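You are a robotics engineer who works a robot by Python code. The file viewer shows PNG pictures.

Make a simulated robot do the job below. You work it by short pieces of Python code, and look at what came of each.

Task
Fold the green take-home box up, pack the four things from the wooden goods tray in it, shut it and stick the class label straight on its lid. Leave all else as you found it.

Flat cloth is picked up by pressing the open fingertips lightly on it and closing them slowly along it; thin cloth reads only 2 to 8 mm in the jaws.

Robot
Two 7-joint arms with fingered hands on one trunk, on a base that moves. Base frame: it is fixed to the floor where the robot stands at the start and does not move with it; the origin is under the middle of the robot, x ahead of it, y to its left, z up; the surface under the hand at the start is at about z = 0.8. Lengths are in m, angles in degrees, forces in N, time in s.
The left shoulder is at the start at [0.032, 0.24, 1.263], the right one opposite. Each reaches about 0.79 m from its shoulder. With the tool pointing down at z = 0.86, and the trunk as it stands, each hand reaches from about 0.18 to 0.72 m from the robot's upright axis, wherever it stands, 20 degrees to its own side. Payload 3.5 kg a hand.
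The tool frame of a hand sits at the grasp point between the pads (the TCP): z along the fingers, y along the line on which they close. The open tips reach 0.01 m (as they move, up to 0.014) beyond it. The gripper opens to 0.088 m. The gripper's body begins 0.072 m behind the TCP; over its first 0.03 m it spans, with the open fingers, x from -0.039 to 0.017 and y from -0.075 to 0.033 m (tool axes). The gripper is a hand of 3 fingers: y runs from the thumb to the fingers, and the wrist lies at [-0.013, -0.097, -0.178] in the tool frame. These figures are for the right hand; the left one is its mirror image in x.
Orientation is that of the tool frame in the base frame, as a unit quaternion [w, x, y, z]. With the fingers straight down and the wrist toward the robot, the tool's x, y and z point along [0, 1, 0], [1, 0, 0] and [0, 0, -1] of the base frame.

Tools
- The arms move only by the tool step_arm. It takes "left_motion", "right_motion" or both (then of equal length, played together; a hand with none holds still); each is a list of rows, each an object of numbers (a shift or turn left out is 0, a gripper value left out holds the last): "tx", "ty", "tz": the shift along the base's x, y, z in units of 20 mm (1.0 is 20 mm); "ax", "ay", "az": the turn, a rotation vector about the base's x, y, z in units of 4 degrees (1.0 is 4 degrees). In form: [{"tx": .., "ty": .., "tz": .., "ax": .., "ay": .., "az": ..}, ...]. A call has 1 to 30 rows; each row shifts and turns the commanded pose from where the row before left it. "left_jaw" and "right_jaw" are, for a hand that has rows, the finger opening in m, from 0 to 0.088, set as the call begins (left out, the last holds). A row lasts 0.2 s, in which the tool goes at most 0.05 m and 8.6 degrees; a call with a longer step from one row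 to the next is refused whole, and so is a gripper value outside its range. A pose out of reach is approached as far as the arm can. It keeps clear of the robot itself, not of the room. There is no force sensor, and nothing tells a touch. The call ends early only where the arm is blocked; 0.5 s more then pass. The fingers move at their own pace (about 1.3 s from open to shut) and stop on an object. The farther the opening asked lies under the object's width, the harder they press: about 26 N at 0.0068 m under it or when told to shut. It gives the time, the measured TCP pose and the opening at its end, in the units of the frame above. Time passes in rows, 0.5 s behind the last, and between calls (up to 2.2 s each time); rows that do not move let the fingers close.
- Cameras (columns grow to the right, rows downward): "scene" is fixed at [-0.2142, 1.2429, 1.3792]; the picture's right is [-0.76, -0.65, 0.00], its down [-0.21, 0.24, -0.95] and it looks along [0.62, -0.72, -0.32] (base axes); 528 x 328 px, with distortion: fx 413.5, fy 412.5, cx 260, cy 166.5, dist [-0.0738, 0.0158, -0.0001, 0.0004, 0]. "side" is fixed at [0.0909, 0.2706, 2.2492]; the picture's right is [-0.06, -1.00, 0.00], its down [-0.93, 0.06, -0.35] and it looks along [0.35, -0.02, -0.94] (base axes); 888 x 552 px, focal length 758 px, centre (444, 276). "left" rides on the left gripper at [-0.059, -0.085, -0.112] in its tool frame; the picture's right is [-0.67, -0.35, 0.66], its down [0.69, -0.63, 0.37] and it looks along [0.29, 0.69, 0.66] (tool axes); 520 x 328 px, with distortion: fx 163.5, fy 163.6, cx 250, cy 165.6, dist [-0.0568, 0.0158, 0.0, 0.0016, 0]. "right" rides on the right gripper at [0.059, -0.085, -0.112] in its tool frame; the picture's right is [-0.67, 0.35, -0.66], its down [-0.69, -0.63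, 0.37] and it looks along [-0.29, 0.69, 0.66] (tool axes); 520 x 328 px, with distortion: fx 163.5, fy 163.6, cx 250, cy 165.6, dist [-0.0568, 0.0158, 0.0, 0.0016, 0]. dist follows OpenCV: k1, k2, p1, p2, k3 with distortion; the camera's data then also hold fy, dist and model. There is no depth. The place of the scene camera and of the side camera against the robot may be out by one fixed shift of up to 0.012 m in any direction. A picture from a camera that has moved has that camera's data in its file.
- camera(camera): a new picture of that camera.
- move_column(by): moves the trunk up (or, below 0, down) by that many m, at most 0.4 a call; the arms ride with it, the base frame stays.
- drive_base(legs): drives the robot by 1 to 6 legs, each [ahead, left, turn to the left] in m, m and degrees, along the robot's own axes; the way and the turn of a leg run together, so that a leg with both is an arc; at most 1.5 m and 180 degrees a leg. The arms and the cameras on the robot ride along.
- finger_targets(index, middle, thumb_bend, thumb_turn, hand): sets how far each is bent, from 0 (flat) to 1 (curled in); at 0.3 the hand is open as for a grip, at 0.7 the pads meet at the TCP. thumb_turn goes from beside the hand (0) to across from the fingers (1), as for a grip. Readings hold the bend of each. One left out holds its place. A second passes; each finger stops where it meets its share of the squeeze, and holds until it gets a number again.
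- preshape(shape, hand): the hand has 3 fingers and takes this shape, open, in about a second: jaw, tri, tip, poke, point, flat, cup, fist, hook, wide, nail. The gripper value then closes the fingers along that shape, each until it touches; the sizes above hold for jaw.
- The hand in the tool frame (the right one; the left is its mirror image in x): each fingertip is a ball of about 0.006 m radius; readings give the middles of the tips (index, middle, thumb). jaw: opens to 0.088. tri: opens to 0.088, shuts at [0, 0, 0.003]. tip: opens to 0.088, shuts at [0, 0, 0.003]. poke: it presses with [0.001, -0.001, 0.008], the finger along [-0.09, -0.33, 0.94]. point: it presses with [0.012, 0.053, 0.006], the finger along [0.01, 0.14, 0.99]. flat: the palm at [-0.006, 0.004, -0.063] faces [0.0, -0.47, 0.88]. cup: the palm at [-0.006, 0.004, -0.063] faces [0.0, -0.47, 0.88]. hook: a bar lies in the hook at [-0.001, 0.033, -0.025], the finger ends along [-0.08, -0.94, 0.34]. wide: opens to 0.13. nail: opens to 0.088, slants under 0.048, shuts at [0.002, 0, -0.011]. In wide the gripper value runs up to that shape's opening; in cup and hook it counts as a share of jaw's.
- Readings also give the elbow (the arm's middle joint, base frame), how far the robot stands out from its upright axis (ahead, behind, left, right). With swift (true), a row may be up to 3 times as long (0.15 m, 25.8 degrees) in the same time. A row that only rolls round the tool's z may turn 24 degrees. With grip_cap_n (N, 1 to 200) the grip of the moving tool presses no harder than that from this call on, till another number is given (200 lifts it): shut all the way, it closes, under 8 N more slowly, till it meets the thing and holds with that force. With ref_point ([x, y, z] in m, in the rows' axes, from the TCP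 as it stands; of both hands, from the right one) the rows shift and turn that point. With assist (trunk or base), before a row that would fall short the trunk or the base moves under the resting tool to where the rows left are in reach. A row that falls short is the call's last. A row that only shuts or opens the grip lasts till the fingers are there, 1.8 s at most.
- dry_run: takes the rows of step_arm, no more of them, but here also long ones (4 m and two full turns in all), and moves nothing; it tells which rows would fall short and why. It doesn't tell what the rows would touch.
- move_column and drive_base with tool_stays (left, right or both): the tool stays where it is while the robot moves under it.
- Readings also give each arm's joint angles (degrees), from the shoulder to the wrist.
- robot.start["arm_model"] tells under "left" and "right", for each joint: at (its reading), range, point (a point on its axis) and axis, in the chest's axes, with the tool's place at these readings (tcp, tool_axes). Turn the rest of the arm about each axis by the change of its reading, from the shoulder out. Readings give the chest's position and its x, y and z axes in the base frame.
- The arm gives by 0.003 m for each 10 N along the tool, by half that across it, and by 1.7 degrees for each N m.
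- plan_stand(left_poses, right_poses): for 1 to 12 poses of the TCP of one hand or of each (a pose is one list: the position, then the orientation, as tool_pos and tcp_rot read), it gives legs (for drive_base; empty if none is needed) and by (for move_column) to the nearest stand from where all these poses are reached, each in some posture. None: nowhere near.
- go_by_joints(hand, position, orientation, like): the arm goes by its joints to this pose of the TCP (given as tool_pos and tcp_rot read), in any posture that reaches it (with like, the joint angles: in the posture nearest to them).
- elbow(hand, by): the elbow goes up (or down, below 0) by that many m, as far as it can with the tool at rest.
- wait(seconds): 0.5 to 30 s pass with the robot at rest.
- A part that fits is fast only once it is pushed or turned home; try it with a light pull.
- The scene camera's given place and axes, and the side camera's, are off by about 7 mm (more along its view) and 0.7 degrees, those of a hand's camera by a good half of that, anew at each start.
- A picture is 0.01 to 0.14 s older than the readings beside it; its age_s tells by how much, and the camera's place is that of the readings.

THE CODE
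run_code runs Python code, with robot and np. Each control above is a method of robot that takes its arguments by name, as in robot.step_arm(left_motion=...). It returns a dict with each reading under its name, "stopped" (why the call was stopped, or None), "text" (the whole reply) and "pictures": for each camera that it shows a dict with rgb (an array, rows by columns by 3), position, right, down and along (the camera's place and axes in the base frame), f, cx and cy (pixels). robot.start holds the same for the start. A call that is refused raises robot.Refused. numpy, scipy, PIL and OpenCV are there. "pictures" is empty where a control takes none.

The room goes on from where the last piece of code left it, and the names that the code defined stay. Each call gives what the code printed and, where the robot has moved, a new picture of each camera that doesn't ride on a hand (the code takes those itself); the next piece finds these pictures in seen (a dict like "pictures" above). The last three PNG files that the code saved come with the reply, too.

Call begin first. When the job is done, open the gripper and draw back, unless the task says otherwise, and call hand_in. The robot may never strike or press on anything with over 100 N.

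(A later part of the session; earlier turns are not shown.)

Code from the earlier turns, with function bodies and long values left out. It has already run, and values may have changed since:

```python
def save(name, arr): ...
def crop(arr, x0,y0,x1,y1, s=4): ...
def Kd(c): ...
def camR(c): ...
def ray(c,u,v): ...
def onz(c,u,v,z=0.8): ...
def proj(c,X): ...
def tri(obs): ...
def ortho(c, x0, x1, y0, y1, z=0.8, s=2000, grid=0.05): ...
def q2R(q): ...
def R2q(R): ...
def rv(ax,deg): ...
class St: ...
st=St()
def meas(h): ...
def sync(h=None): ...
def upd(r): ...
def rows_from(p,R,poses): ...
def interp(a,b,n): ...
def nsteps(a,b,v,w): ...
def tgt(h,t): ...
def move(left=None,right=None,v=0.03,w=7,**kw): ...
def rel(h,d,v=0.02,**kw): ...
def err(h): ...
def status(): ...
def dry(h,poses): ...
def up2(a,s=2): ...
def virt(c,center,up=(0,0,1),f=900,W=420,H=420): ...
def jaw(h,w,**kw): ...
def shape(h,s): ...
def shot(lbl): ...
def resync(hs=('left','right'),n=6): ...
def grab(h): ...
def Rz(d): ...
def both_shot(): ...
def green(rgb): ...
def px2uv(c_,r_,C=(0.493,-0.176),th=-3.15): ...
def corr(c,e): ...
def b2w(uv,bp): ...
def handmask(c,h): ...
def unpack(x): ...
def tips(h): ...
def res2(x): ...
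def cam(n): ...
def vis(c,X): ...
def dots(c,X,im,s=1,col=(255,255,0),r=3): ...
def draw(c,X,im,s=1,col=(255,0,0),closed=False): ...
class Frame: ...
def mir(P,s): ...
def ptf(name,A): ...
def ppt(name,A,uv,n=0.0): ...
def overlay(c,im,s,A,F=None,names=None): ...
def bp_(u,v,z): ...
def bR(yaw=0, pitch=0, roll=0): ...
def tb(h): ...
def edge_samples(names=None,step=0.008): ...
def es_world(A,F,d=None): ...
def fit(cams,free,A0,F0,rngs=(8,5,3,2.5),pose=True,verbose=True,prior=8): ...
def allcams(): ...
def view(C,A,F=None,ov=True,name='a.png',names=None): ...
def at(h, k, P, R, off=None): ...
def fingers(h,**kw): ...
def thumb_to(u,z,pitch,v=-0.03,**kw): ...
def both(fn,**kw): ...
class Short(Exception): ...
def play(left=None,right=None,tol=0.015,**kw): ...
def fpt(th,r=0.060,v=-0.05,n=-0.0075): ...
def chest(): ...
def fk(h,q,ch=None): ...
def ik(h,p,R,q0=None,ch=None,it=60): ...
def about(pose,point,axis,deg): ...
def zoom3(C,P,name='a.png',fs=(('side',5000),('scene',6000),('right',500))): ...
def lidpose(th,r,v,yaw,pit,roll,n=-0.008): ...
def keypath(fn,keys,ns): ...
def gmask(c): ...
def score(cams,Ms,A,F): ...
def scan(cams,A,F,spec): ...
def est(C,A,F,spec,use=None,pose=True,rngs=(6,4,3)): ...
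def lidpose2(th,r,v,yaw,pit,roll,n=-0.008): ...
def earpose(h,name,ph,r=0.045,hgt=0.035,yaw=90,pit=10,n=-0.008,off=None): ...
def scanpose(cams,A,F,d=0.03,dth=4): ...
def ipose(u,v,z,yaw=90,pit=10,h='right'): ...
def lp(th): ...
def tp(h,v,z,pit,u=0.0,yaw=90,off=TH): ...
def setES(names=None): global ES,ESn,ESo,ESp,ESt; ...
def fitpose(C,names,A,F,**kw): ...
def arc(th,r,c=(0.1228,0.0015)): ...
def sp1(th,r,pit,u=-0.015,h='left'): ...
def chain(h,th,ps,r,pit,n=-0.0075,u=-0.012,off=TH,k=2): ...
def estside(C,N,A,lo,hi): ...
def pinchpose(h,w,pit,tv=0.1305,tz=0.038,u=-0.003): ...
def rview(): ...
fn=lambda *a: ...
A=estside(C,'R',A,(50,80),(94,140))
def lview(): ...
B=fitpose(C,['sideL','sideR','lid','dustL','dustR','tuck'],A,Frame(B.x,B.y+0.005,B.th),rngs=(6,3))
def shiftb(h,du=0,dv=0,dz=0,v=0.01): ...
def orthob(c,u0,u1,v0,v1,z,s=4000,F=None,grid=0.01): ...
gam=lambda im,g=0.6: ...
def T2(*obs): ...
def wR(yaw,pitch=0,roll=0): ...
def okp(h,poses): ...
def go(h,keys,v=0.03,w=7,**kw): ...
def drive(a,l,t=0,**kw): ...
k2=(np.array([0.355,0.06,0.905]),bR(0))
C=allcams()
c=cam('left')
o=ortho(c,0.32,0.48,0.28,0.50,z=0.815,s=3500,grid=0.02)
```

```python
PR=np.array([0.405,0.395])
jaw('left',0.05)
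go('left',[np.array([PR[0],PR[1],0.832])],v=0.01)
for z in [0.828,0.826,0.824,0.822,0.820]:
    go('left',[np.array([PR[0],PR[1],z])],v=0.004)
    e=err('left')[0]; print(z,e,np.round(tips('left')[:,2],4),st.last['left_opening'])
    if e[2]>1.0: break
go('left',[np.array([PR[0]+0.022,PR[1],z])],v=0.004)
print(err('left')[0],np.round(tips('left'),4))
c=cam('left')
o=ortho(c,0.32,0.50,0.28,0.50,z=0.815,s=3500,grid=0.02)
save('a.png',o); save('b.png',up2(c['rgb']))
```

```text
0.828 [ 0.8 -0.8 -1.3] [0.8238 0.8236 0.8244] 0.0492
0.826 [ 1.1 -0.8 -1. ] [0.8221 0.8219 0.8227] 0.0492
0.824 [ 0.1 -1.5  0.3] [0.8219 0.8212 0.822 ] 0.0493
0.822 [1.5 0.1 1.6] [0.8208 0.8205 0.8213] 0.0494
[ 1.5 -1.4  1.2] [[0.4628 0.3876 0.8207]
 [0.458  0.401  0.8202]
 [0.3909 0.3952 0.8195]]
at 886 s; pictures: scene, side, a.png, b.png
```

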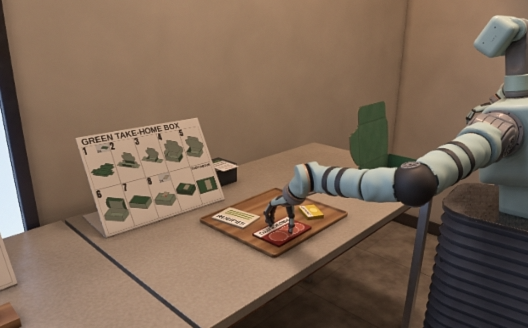

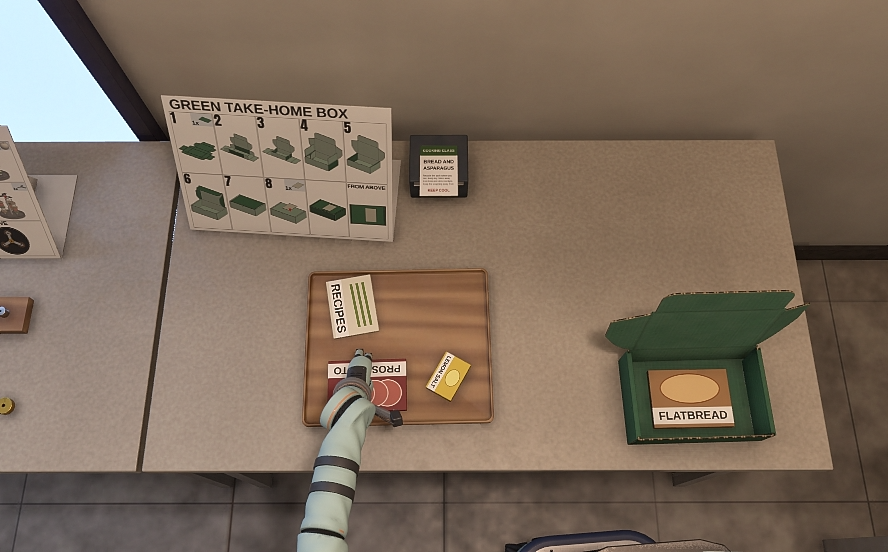

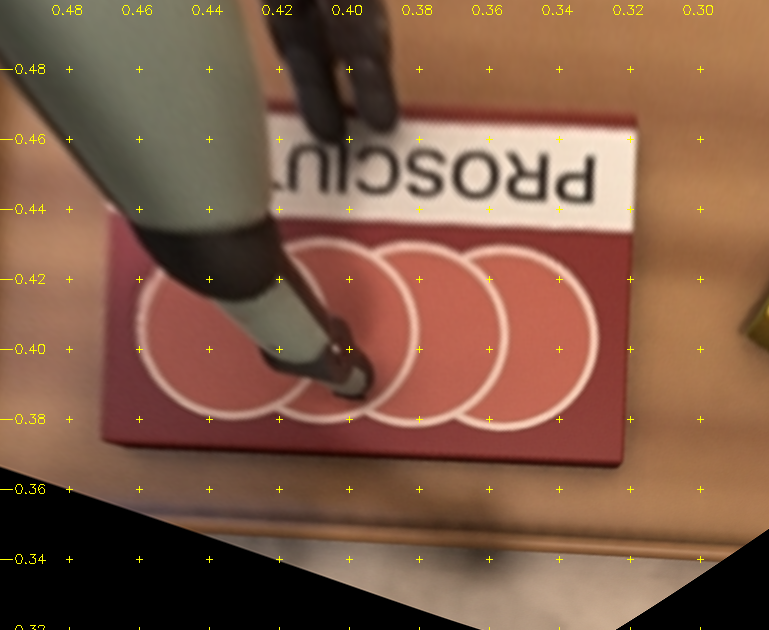

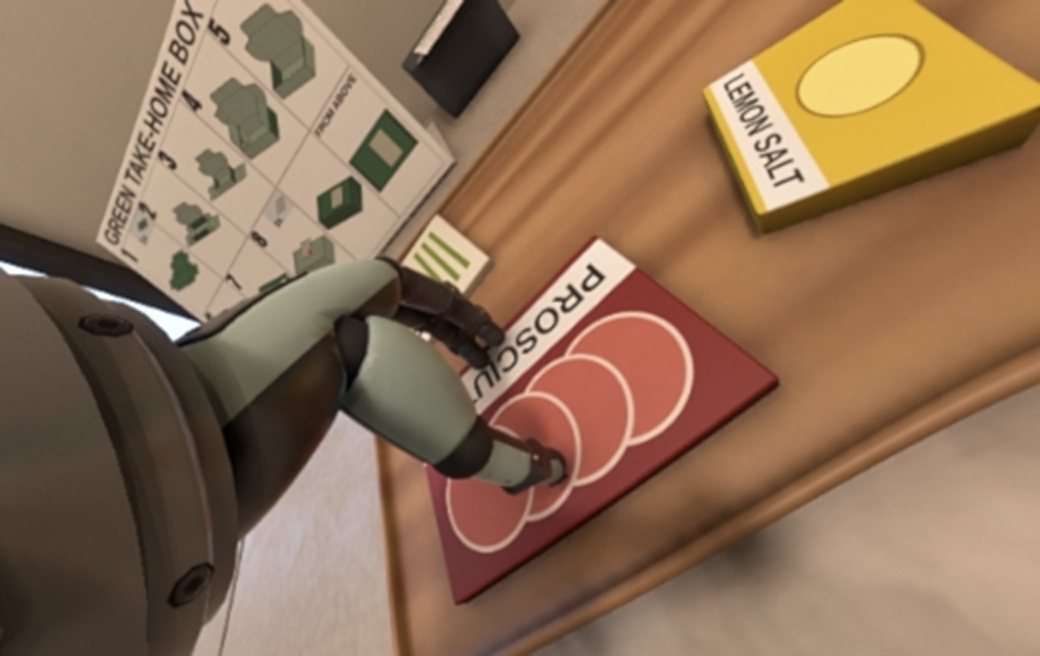

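```python
PR=np.array([0.4195,0.396])
go('left',[np.array([PR[0]+0.005,PR[1],0.84])],v=0.01)
jaw('left',0.109)
go('left',[(np.array([PR[0],PR[1],0.824]),wR(-2.5))],v=0.008)
print(np.round(tips('left'),4),st.last['left_opening'])
for z in [0.816,0.813,0.811,0.809,0.807]:
    go('left',[np.array([PR[0],PR[1],z])],v=0.004)
    e=err('left')[0]; print(z,e,np.round(tips('left')[:,2],4),st.last['left_opening'])
    if e[2]>0.8: break
c=cam('left'); im=up2(c['rgb']); dots(c,tips('left'),im,s=2); save('b.png',im)
print(np.round(tips('left'),4))
```

```text
[[0.4807 0.3883 0.8255]
 [0.4808 0.4019 0.8248]
 [0.3594 0.3994 0.8258]] 0.108
0.816 [-0.7  0.1 -1.3] [0.8187 0.8179 0.8191] 0.108
0.813 [ 2.6  0.7 -1.9] [0.8151 0.8143 0.8155] 0.108
0.811 [-0.3  0.3 -0.4] [0.8146 0.8139 0.8149] 0.108
0.809 [-0.7 -0.3 -1.7] [0.8113 0.8106 0.8116] 0.108
0.807 [ 0.8 -0.7  0.4] [0.8117 0.8113 0.8115] 0.1087
[[0.4804 0.3878 0.8117]
 [0.4822 0.4029 0.8113]
 [0.3591 0.3989 0.8115]]
at 892 s; pictures: scene, side, b.png
```

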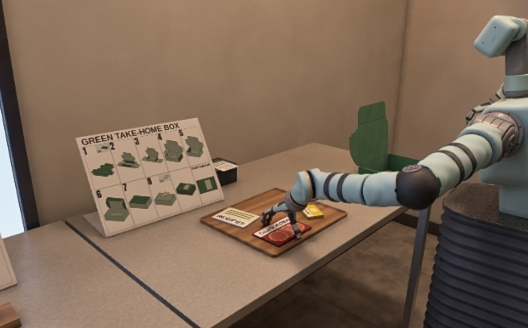

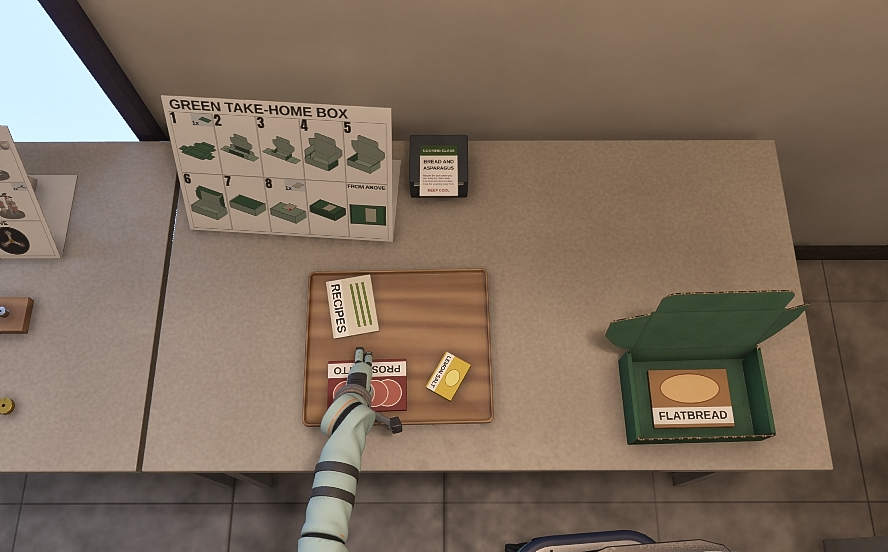

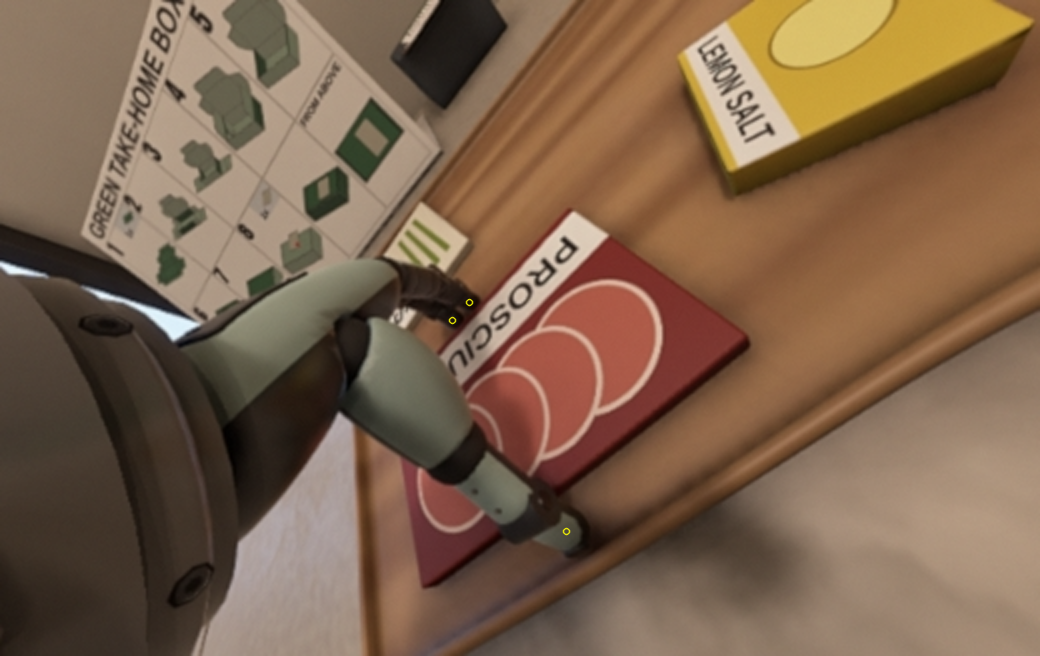

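```python
go('left',[np.array([PR[0],PR[1],0.8105])],v=0.004)
jaw('left',0.08,grip_cap_n=10)
print(err('left')[0],np.round(tips('left'),4),st.last['left_opening'])
go('left',[np.array([PR[0],PR[1],0.845])],v=0.006)
print(err('left')[0],np.round(tips('left'),4),st.last['left_opening'])
c=cam('left'); im=up2(c['rgb']); dots(c,tips('left'),im,s=2); save('b.png',im)
save('a.png',crop(cam('scene')['rgb'],190,130,370,260,5))
```

```text
[ 1.5 -1.   1.6] [[0.4746 0.3879 0.8132]
 [0.4755 0.402  0.812 ]
 [0.3654 0.3977 0.8138]] 0.0973
[ 1.1 -0.5 -1.9] [[0.4663 0.3872 0.8402]
 [0.4664 0.4021 0.8405]
 [0.3744 0.3972 0.8407]] 0.08
at 896 s; pictures: scene, side, b.png, a.png
```

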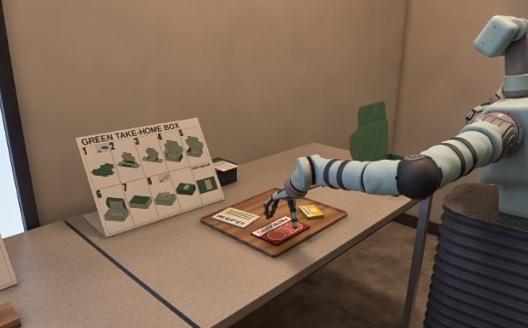

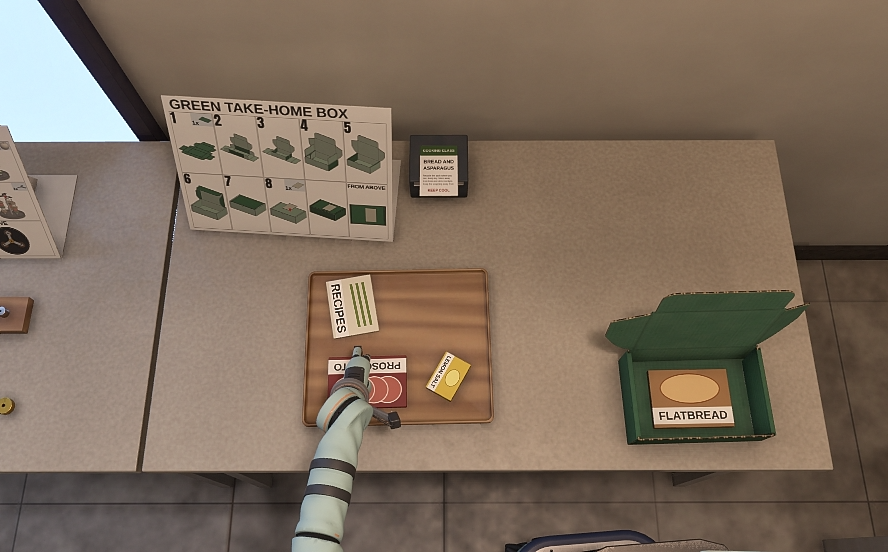

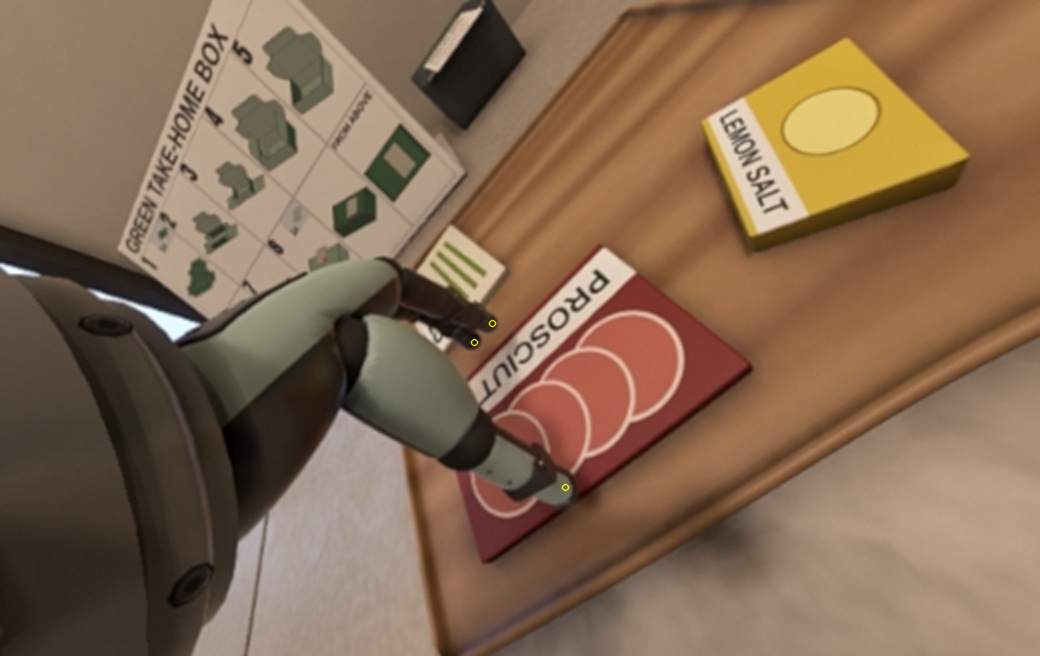

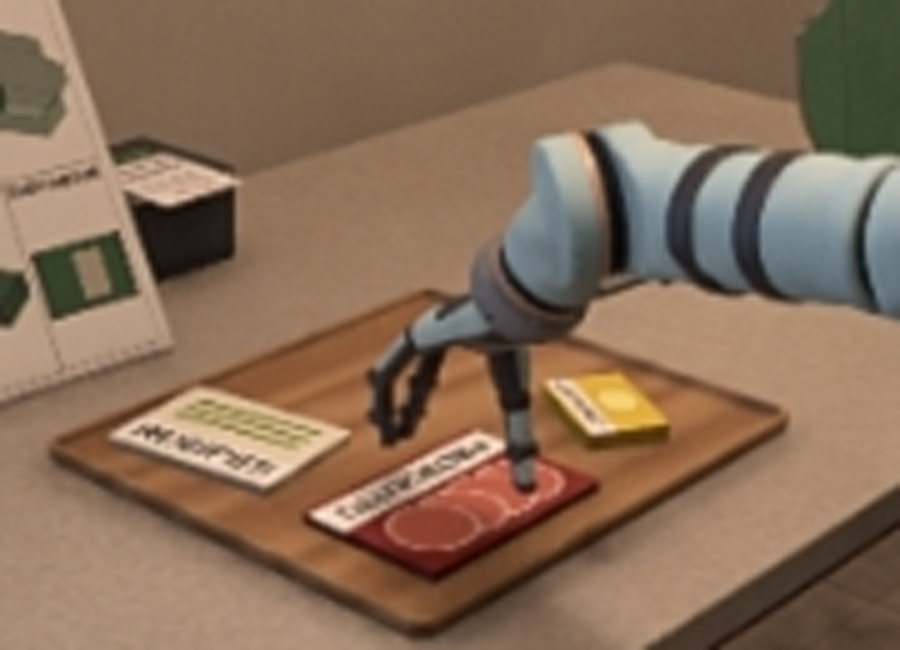

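```python
o=ortho(c,0.32,0.50,0.28,0.50,z=0.813,s=3500,grid=0.02)
save('a.png',o)
for px in [(752,367),(601,245),(485,559)]:
    print(np.round(onz(c,(px[0]+.5)/2-.5,(px[1]+.5)/2-.5,0.813),4))
```

```text
[0.3733 0.3216 0.813 ]
[0.4722 0.3162 0.813 ]
[0.3824 0.4682 0.813 ]
at 896 s; pictures: a.png
```

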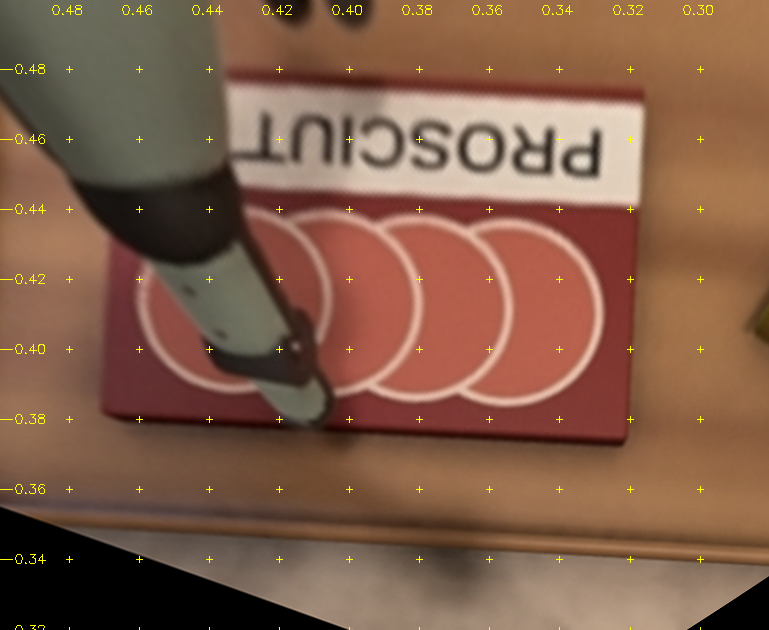

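```python
PR=np.array([0.427,0.3945])
jaw('left',0.108)
go('left',[(np.array([PR[0],PR[1],0.822]),wR(-2.8))],v=0.008)
for z in [0.812,0.809,0.807,0.805]:
    go('left',[np.array([PR[0],PR[1],z])],v=0.004)
    e=err('left')[0]; print(z,e,np.round(tips('left')[:,2],4),st.last['left_opening'])
z=0.8065
go('left',[np.array([PR[0],PR[1],z])],v=0.004)
jaw('left',0.08,grip_cap_n=14)
print(err('left')[0],np.round(tips('left'),4),st.last['left_opening'],st.last['left_bend'])
c=cam('left'); im=up2(c['rgb']); dots(c,tips('left'),im,s=2); save('a.png',im)
for z in [0.809,0.812,0.815,0.82]:
    go('left',[np.array([PR[0],PR[1],z])],v=0.002)
    e=err('left')[0]; print(z,e,np.round(tips('left')[:,2],4),st.last['left_opening'])
    if st.last['left_opening']<0.09: break
c=cam('left'); im=up2(c['rgb']); dots(c,tips('left'),im,s=2); save('b.png',im)
```

```text
0.812 [ 2.4  0.8 -2.2] [0.8114 0.8135 0.8137] 0.1041
0.809 [ 1.   0.1 -0.6] [0.81   0.8122 0.8123] 0.1038
0.807 [ 0.8 -0.9  0.6] [0.812  0.8106 0.8113] 0.1095
0.805 [ 0.9 -0.6  2.1] [0.812  0.8111 0.8109] 0.1097
[2.2 0.  3.4] [[0.4832 0.3866 0.8112]
 [0.4853 0.4024 0.8111]
 [0.3718 0.3971 0.8114]] 0.0938 [0.27, 0.26, 0.12, 0.99]
0.809 [1.8 0.  2.2] [0.8125 0.8111 0.8119] 0.0948
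0.812 [ 1.1 -0.4  0.3] [0.8135 0.811  0.8122] 0.0939
0.815 [-0.1  0.8 -2.1] [0.8136 0.811  0.8138] 0.0925
0.82 [ 0.3  1.2 -1.9] [0.8189 0.8163 0.8173] 0.0924
at 910 s; pictures: scene, side, a.png, b.png
```

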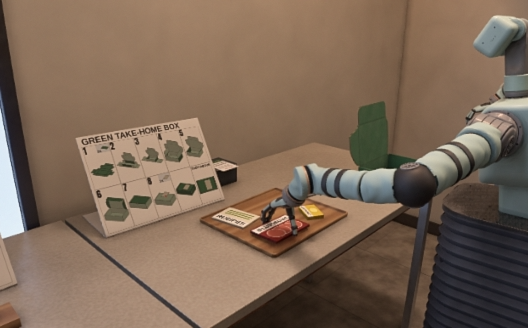

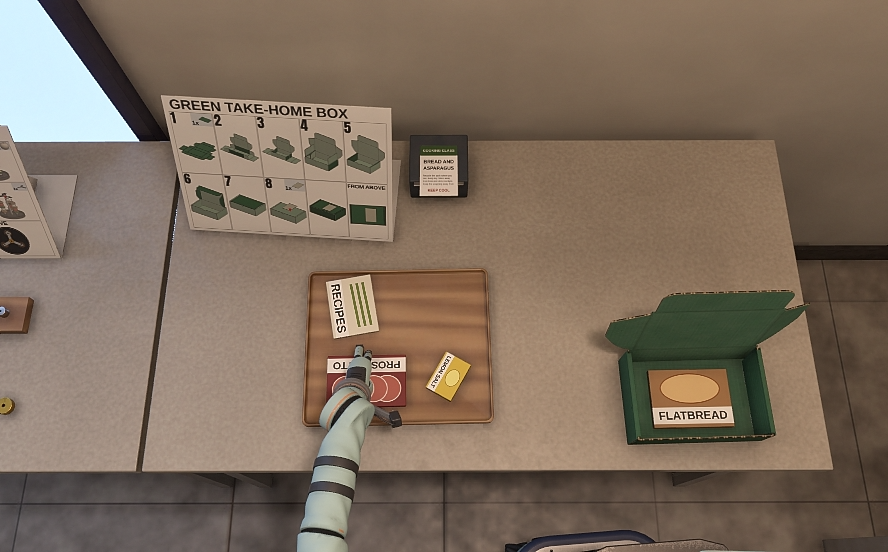

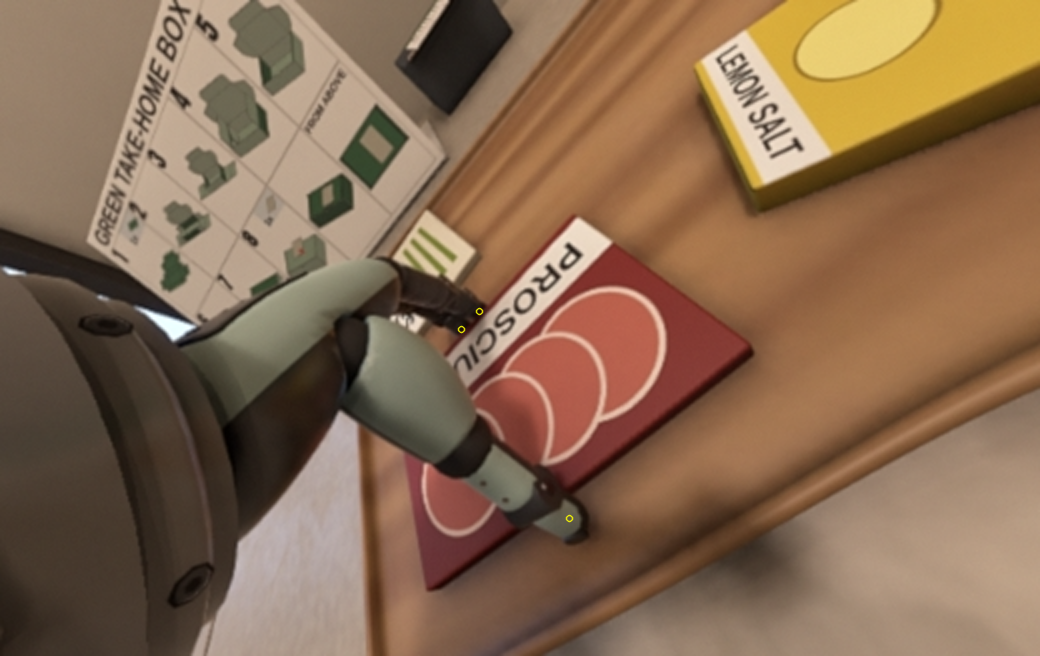

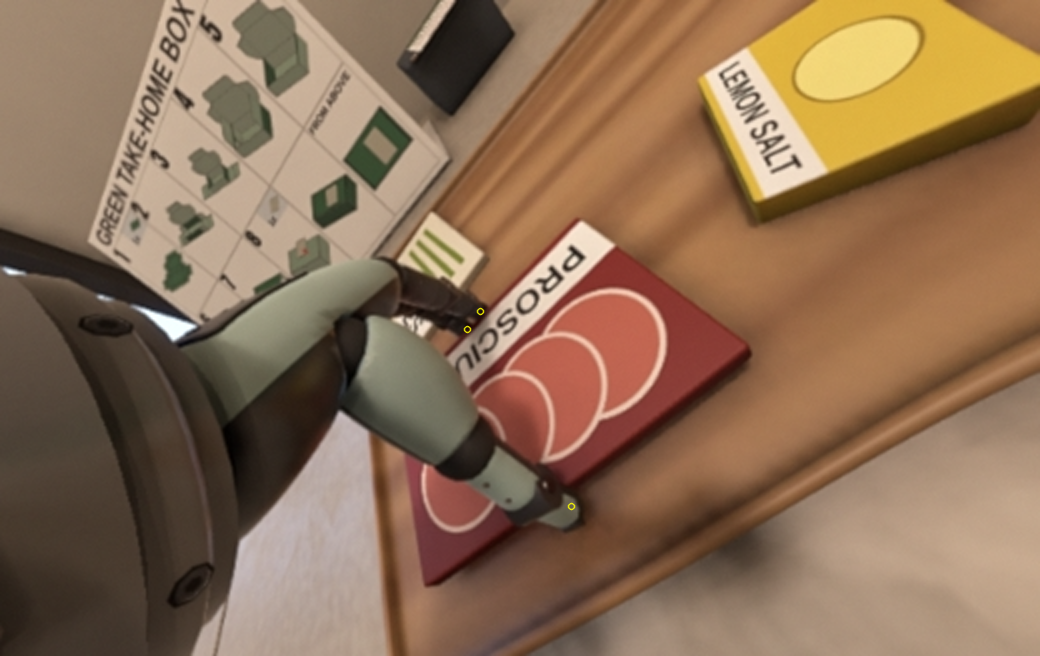

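```python
go('left',[np.array([PR[0],PR[1],0.836])],v=0.004)
c1=cam('left'); print(st.last['left_opening'],st.last['left_fingertips'])
upd(robot.wait(seconds=3)); 
c2=cam('left'); print(st.last['left_opening'],st.last['left_fingertips'])
save('b.png',np.vstack([crop(c1['rgb'],170,80,420,310,3),crop(c2['rgb'],170,80,420,310,3)]))
save('a.png',crop(cam('scene')['rgb'],220,170,340,260,8))
```

```text
0.0923 [[-0.0065, 0.0538, 0.0002], [0.0094, 0.0544, 0.002], [0.0001, -0.0538, 0.0004]]
0.0919 [[-0.0059, 0.0526, 0.001], [0.0092, 0.0544, 0.0019], [0.0002, -0.0538, -0.0013]]
at 914 s; pictures: scene, side, b.png, a.png
```

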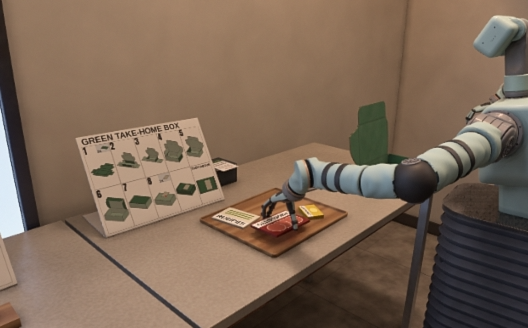

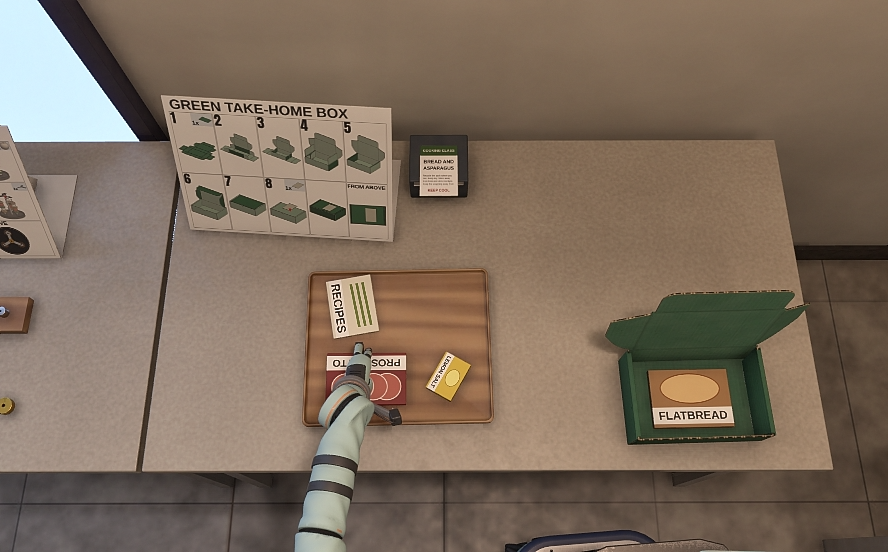

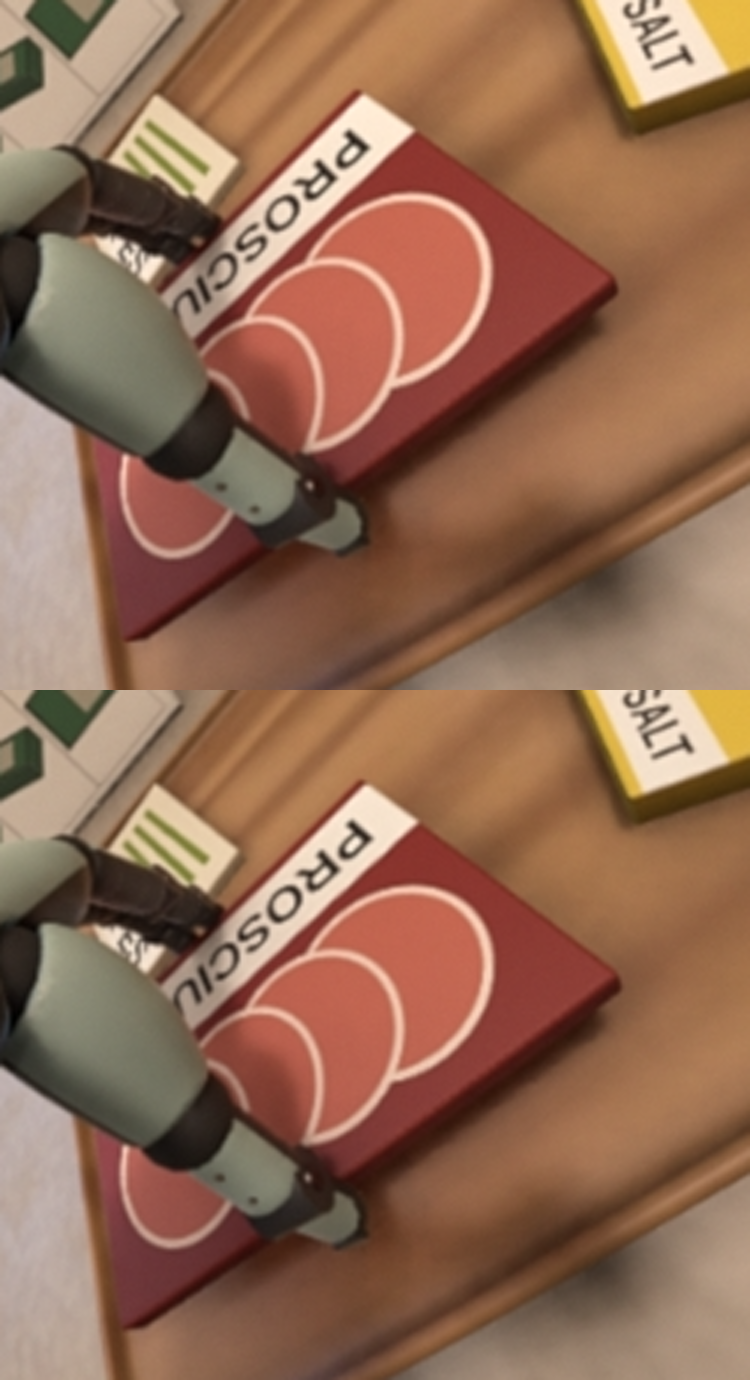

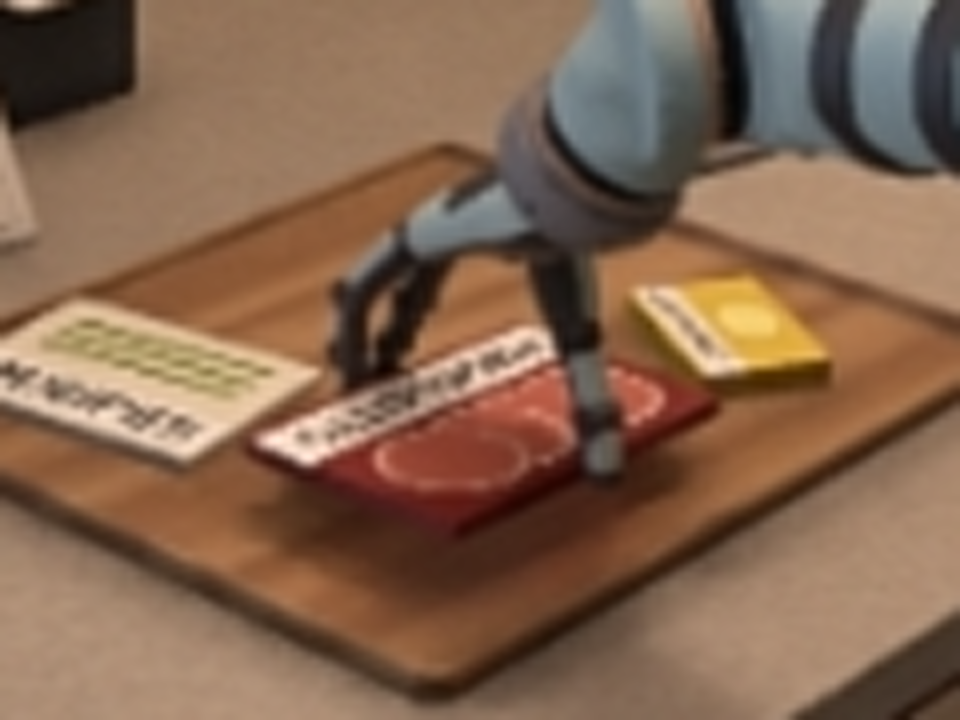

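```python
go('left',[np.array([PR[0],PR[1],0.845]),(np.array([0.37,0.08,0.845]),bR(0))],v=0.015)
print(st.last['left_opening'])
assert st.last['left_opening']>0.088
go('left',[np.array([0.36,0.03,0.90]),bp_(0.003,0,0.10),bp_(0.003,0,0.035)],v=0.014)
print(st.last['left_opening'])
for z in [0.029,0.026,0.024,0.022,0.020]:
    go('left',[bp_(0.003,0,z)],v=0.004)
    e=err('left')[0]; print(z,e,tb('left')[:,2],st.last['left_opening'])
    if e[2]>0.3: break
save('a.png',up2(cam('left')['rgb']))
```

```text
0.0779
Traceback (most recent call last):
  File "code124", line 3, in <module>
    assert st.last['left_opening']>0.088
           ^^^^^^^^^^^^^^^^^^^^^^^^^^^^^
AssertionError
at 919 s; pictures: scene, side
```

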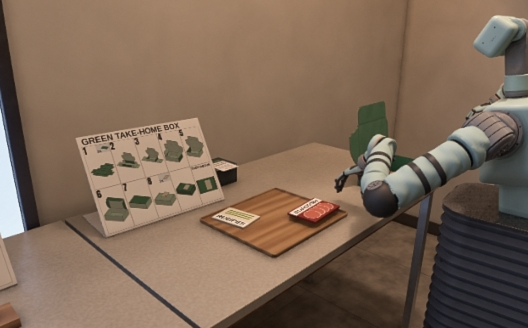

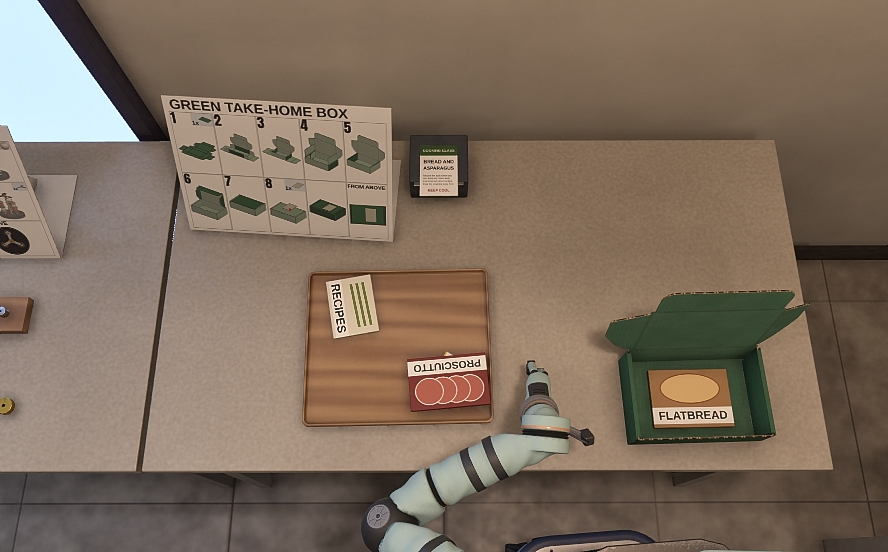

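```python
jaw('left',0.118)
go('left',[np.array([0.37,0.08,0.87]),np.array([0.41,0.26,0.87])],v=0.03)
c1=cam('left')
go('left',[np.array([0.38,0.32,0.87])],v=0.03)
c2=cam('left'); S=cam('side')
save('a.png',np.hstack([ortho(x,0.32,0.50,0.13,0.35,z=0.826,s=2400,grid=0.02) for x in (c1,c2,S)]))
save('b.png',np.vstack([up2(c1['rgb']),up2(c2['rgb'])]))
save('c.png',crop(cam('scene')['rgb'],250,170,370,260,8))
```

```text
at 924 s; pictures: scene, side, a.png, b.png, c.png
```

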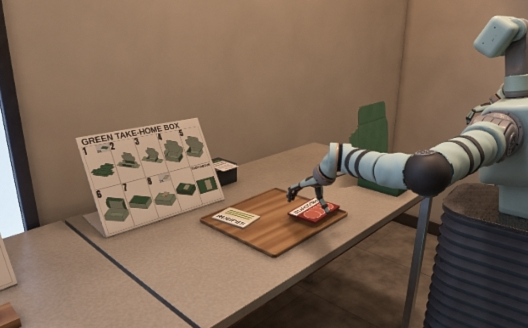

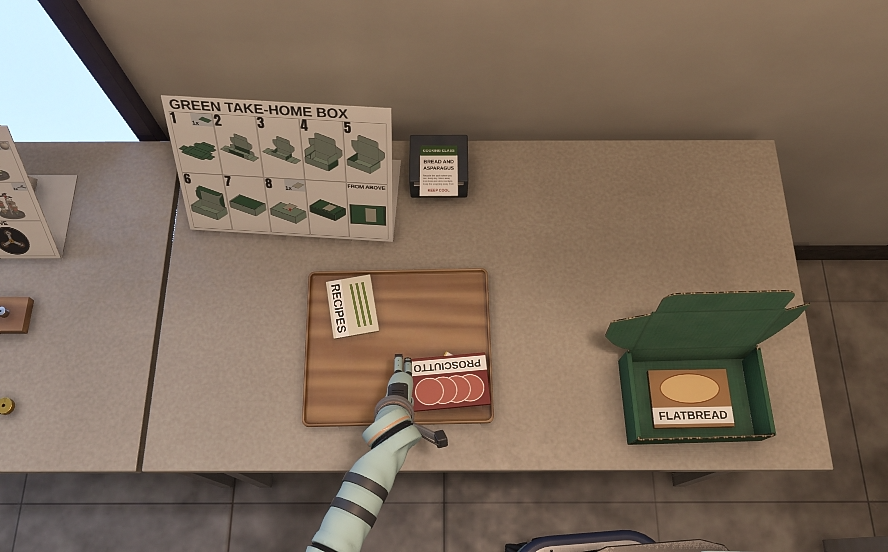

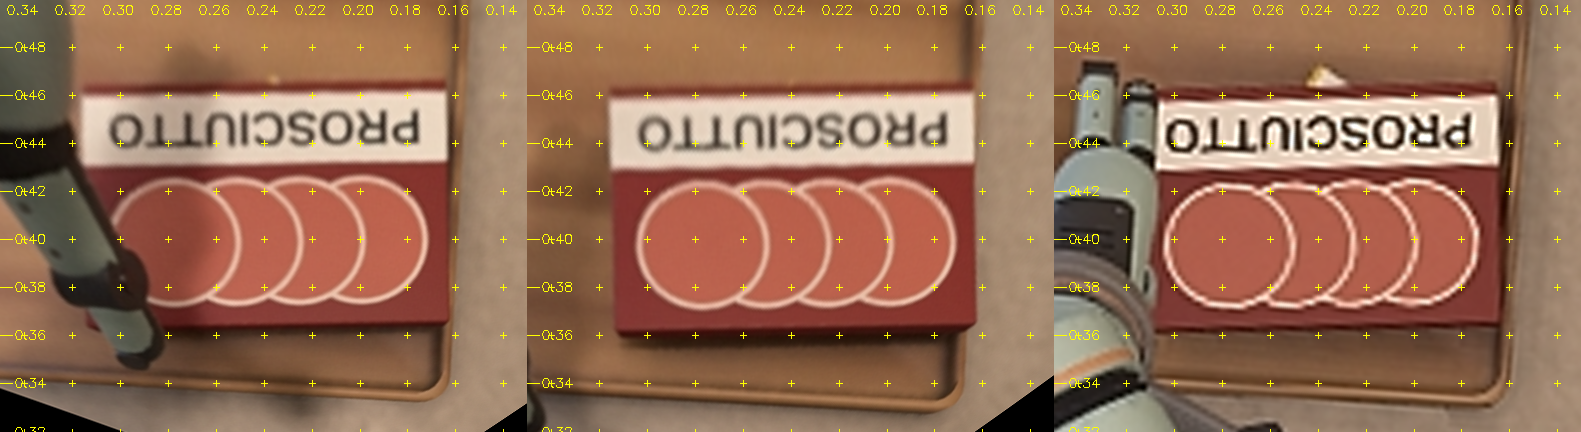

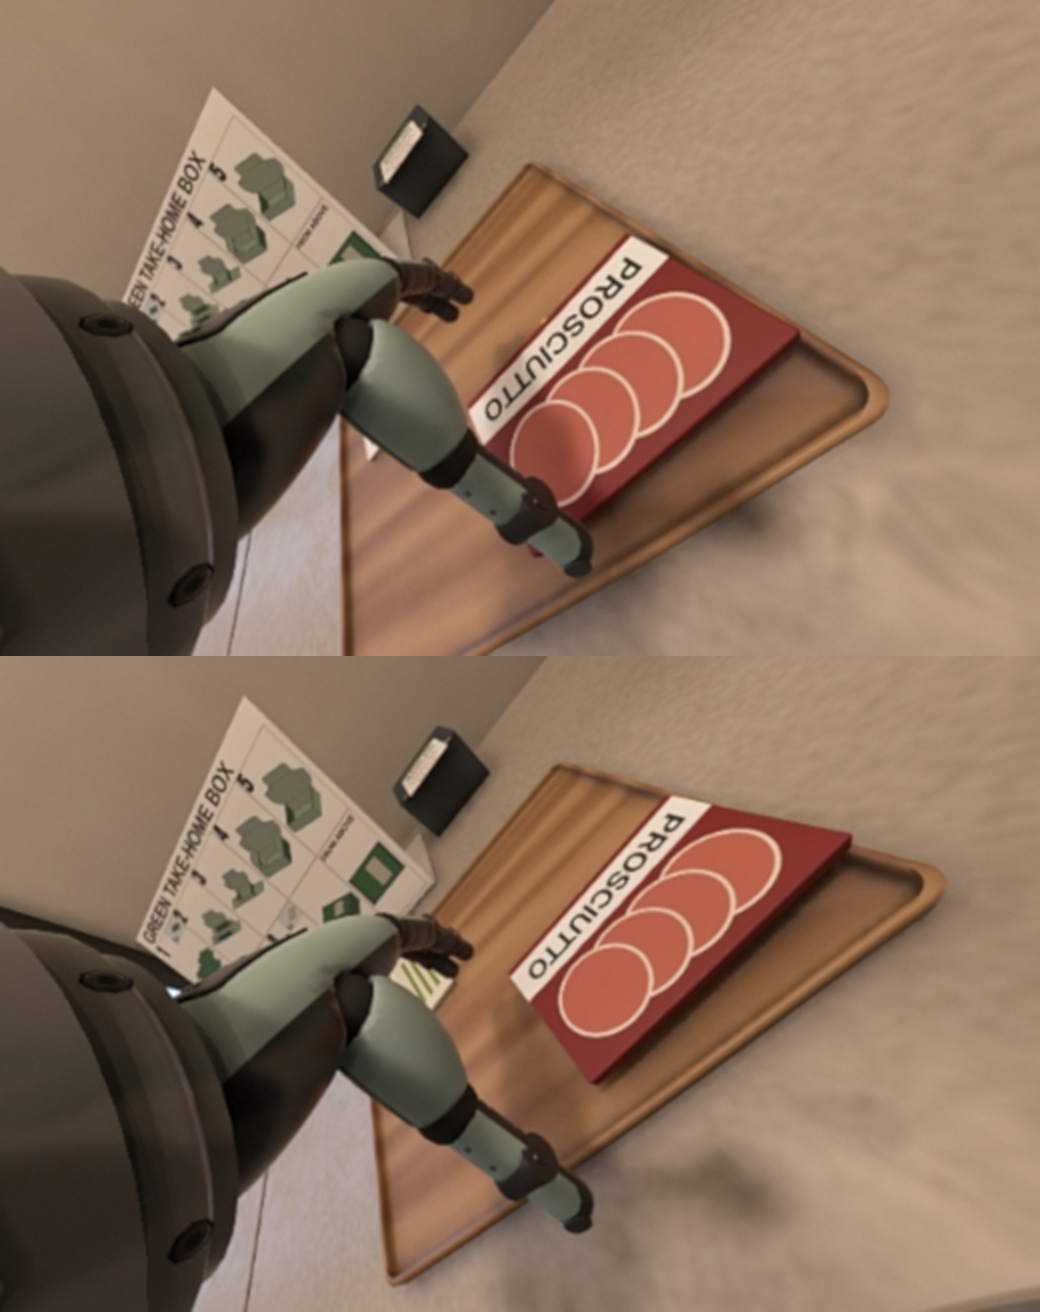

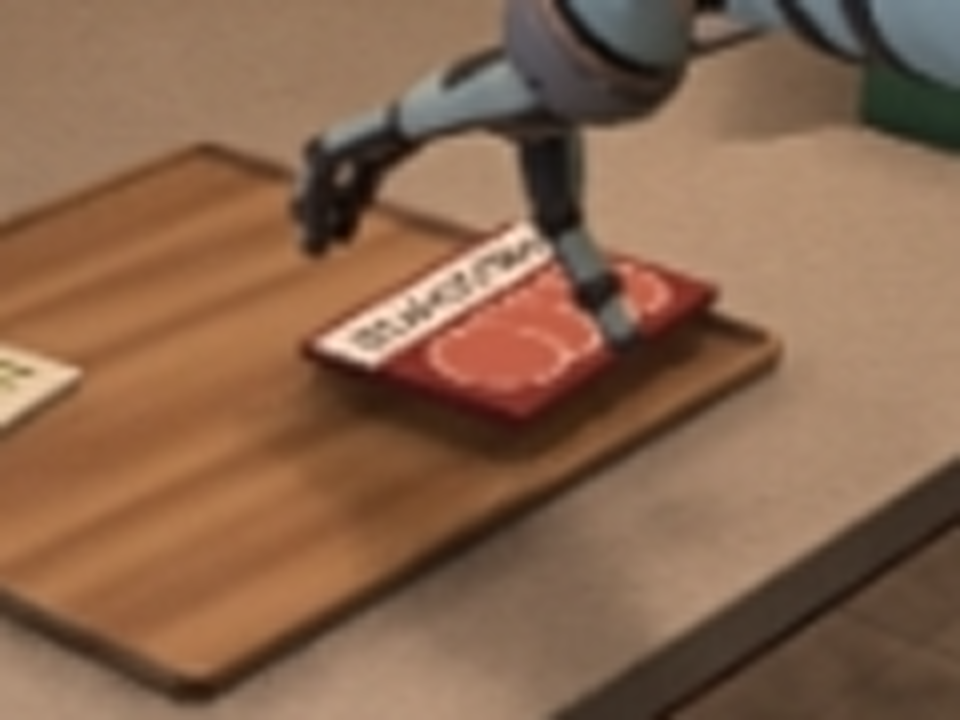

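```python
PR=np.array([0.419,0.2385])
jaw('left',0.122)
go('left',[(np.array([PR[0],PR[1],0.85]),wR(1.2)),np.array([PR[0],PR[1],0.830])],v=0.015)
go('left',[np.array([PR[0],PR[1],0.816])],v=0.005)
print(err('left')[0],np.round(tips('left'),4),st.last['left_opening'])
go('left',[np.array([PR[0]+0.016,PR[1],0.816])],v=0.003)
print(err('left')[0],np.round(tips('left'),4),st.last['left_opening'])
go('left',[np.array([PR[0]+0.006,PR[1],0.819])],v=0.004)
c=cam('left'); S=cam('side')
save('a.png',np.hstack([ortho(x,0.32,0.50,0.13,0.35,z=0.826,s=3000,grid=0.02) for x in (c,S)]))
im=up2(c['rgb']); dots(c,tips('left'),im,s=2); save('b.png',im)
print(np.round(tips('left'),4))
```

```text
[-0.4  0.6 -1.9] [[0.4853 0.2351 0.8234]
 [0.4857 0.2486 0.8214]
 [0.3501 0.238  0.824 ]] 0.1219
[-0.9  0.9 -1.9] [[0.5008 0.2358 0.8236]
 [0.5011 0.2493 0.8216]
 [0.3656 0.2379 0.8238]] 0.1216
[[0.4925 0.2365 0.8267]
 [0.4928 0.25   0.8247]
 [0.3589 0.2388 0.8259]]
at 930 s; pictures: scene, side, a.png, b.png
```

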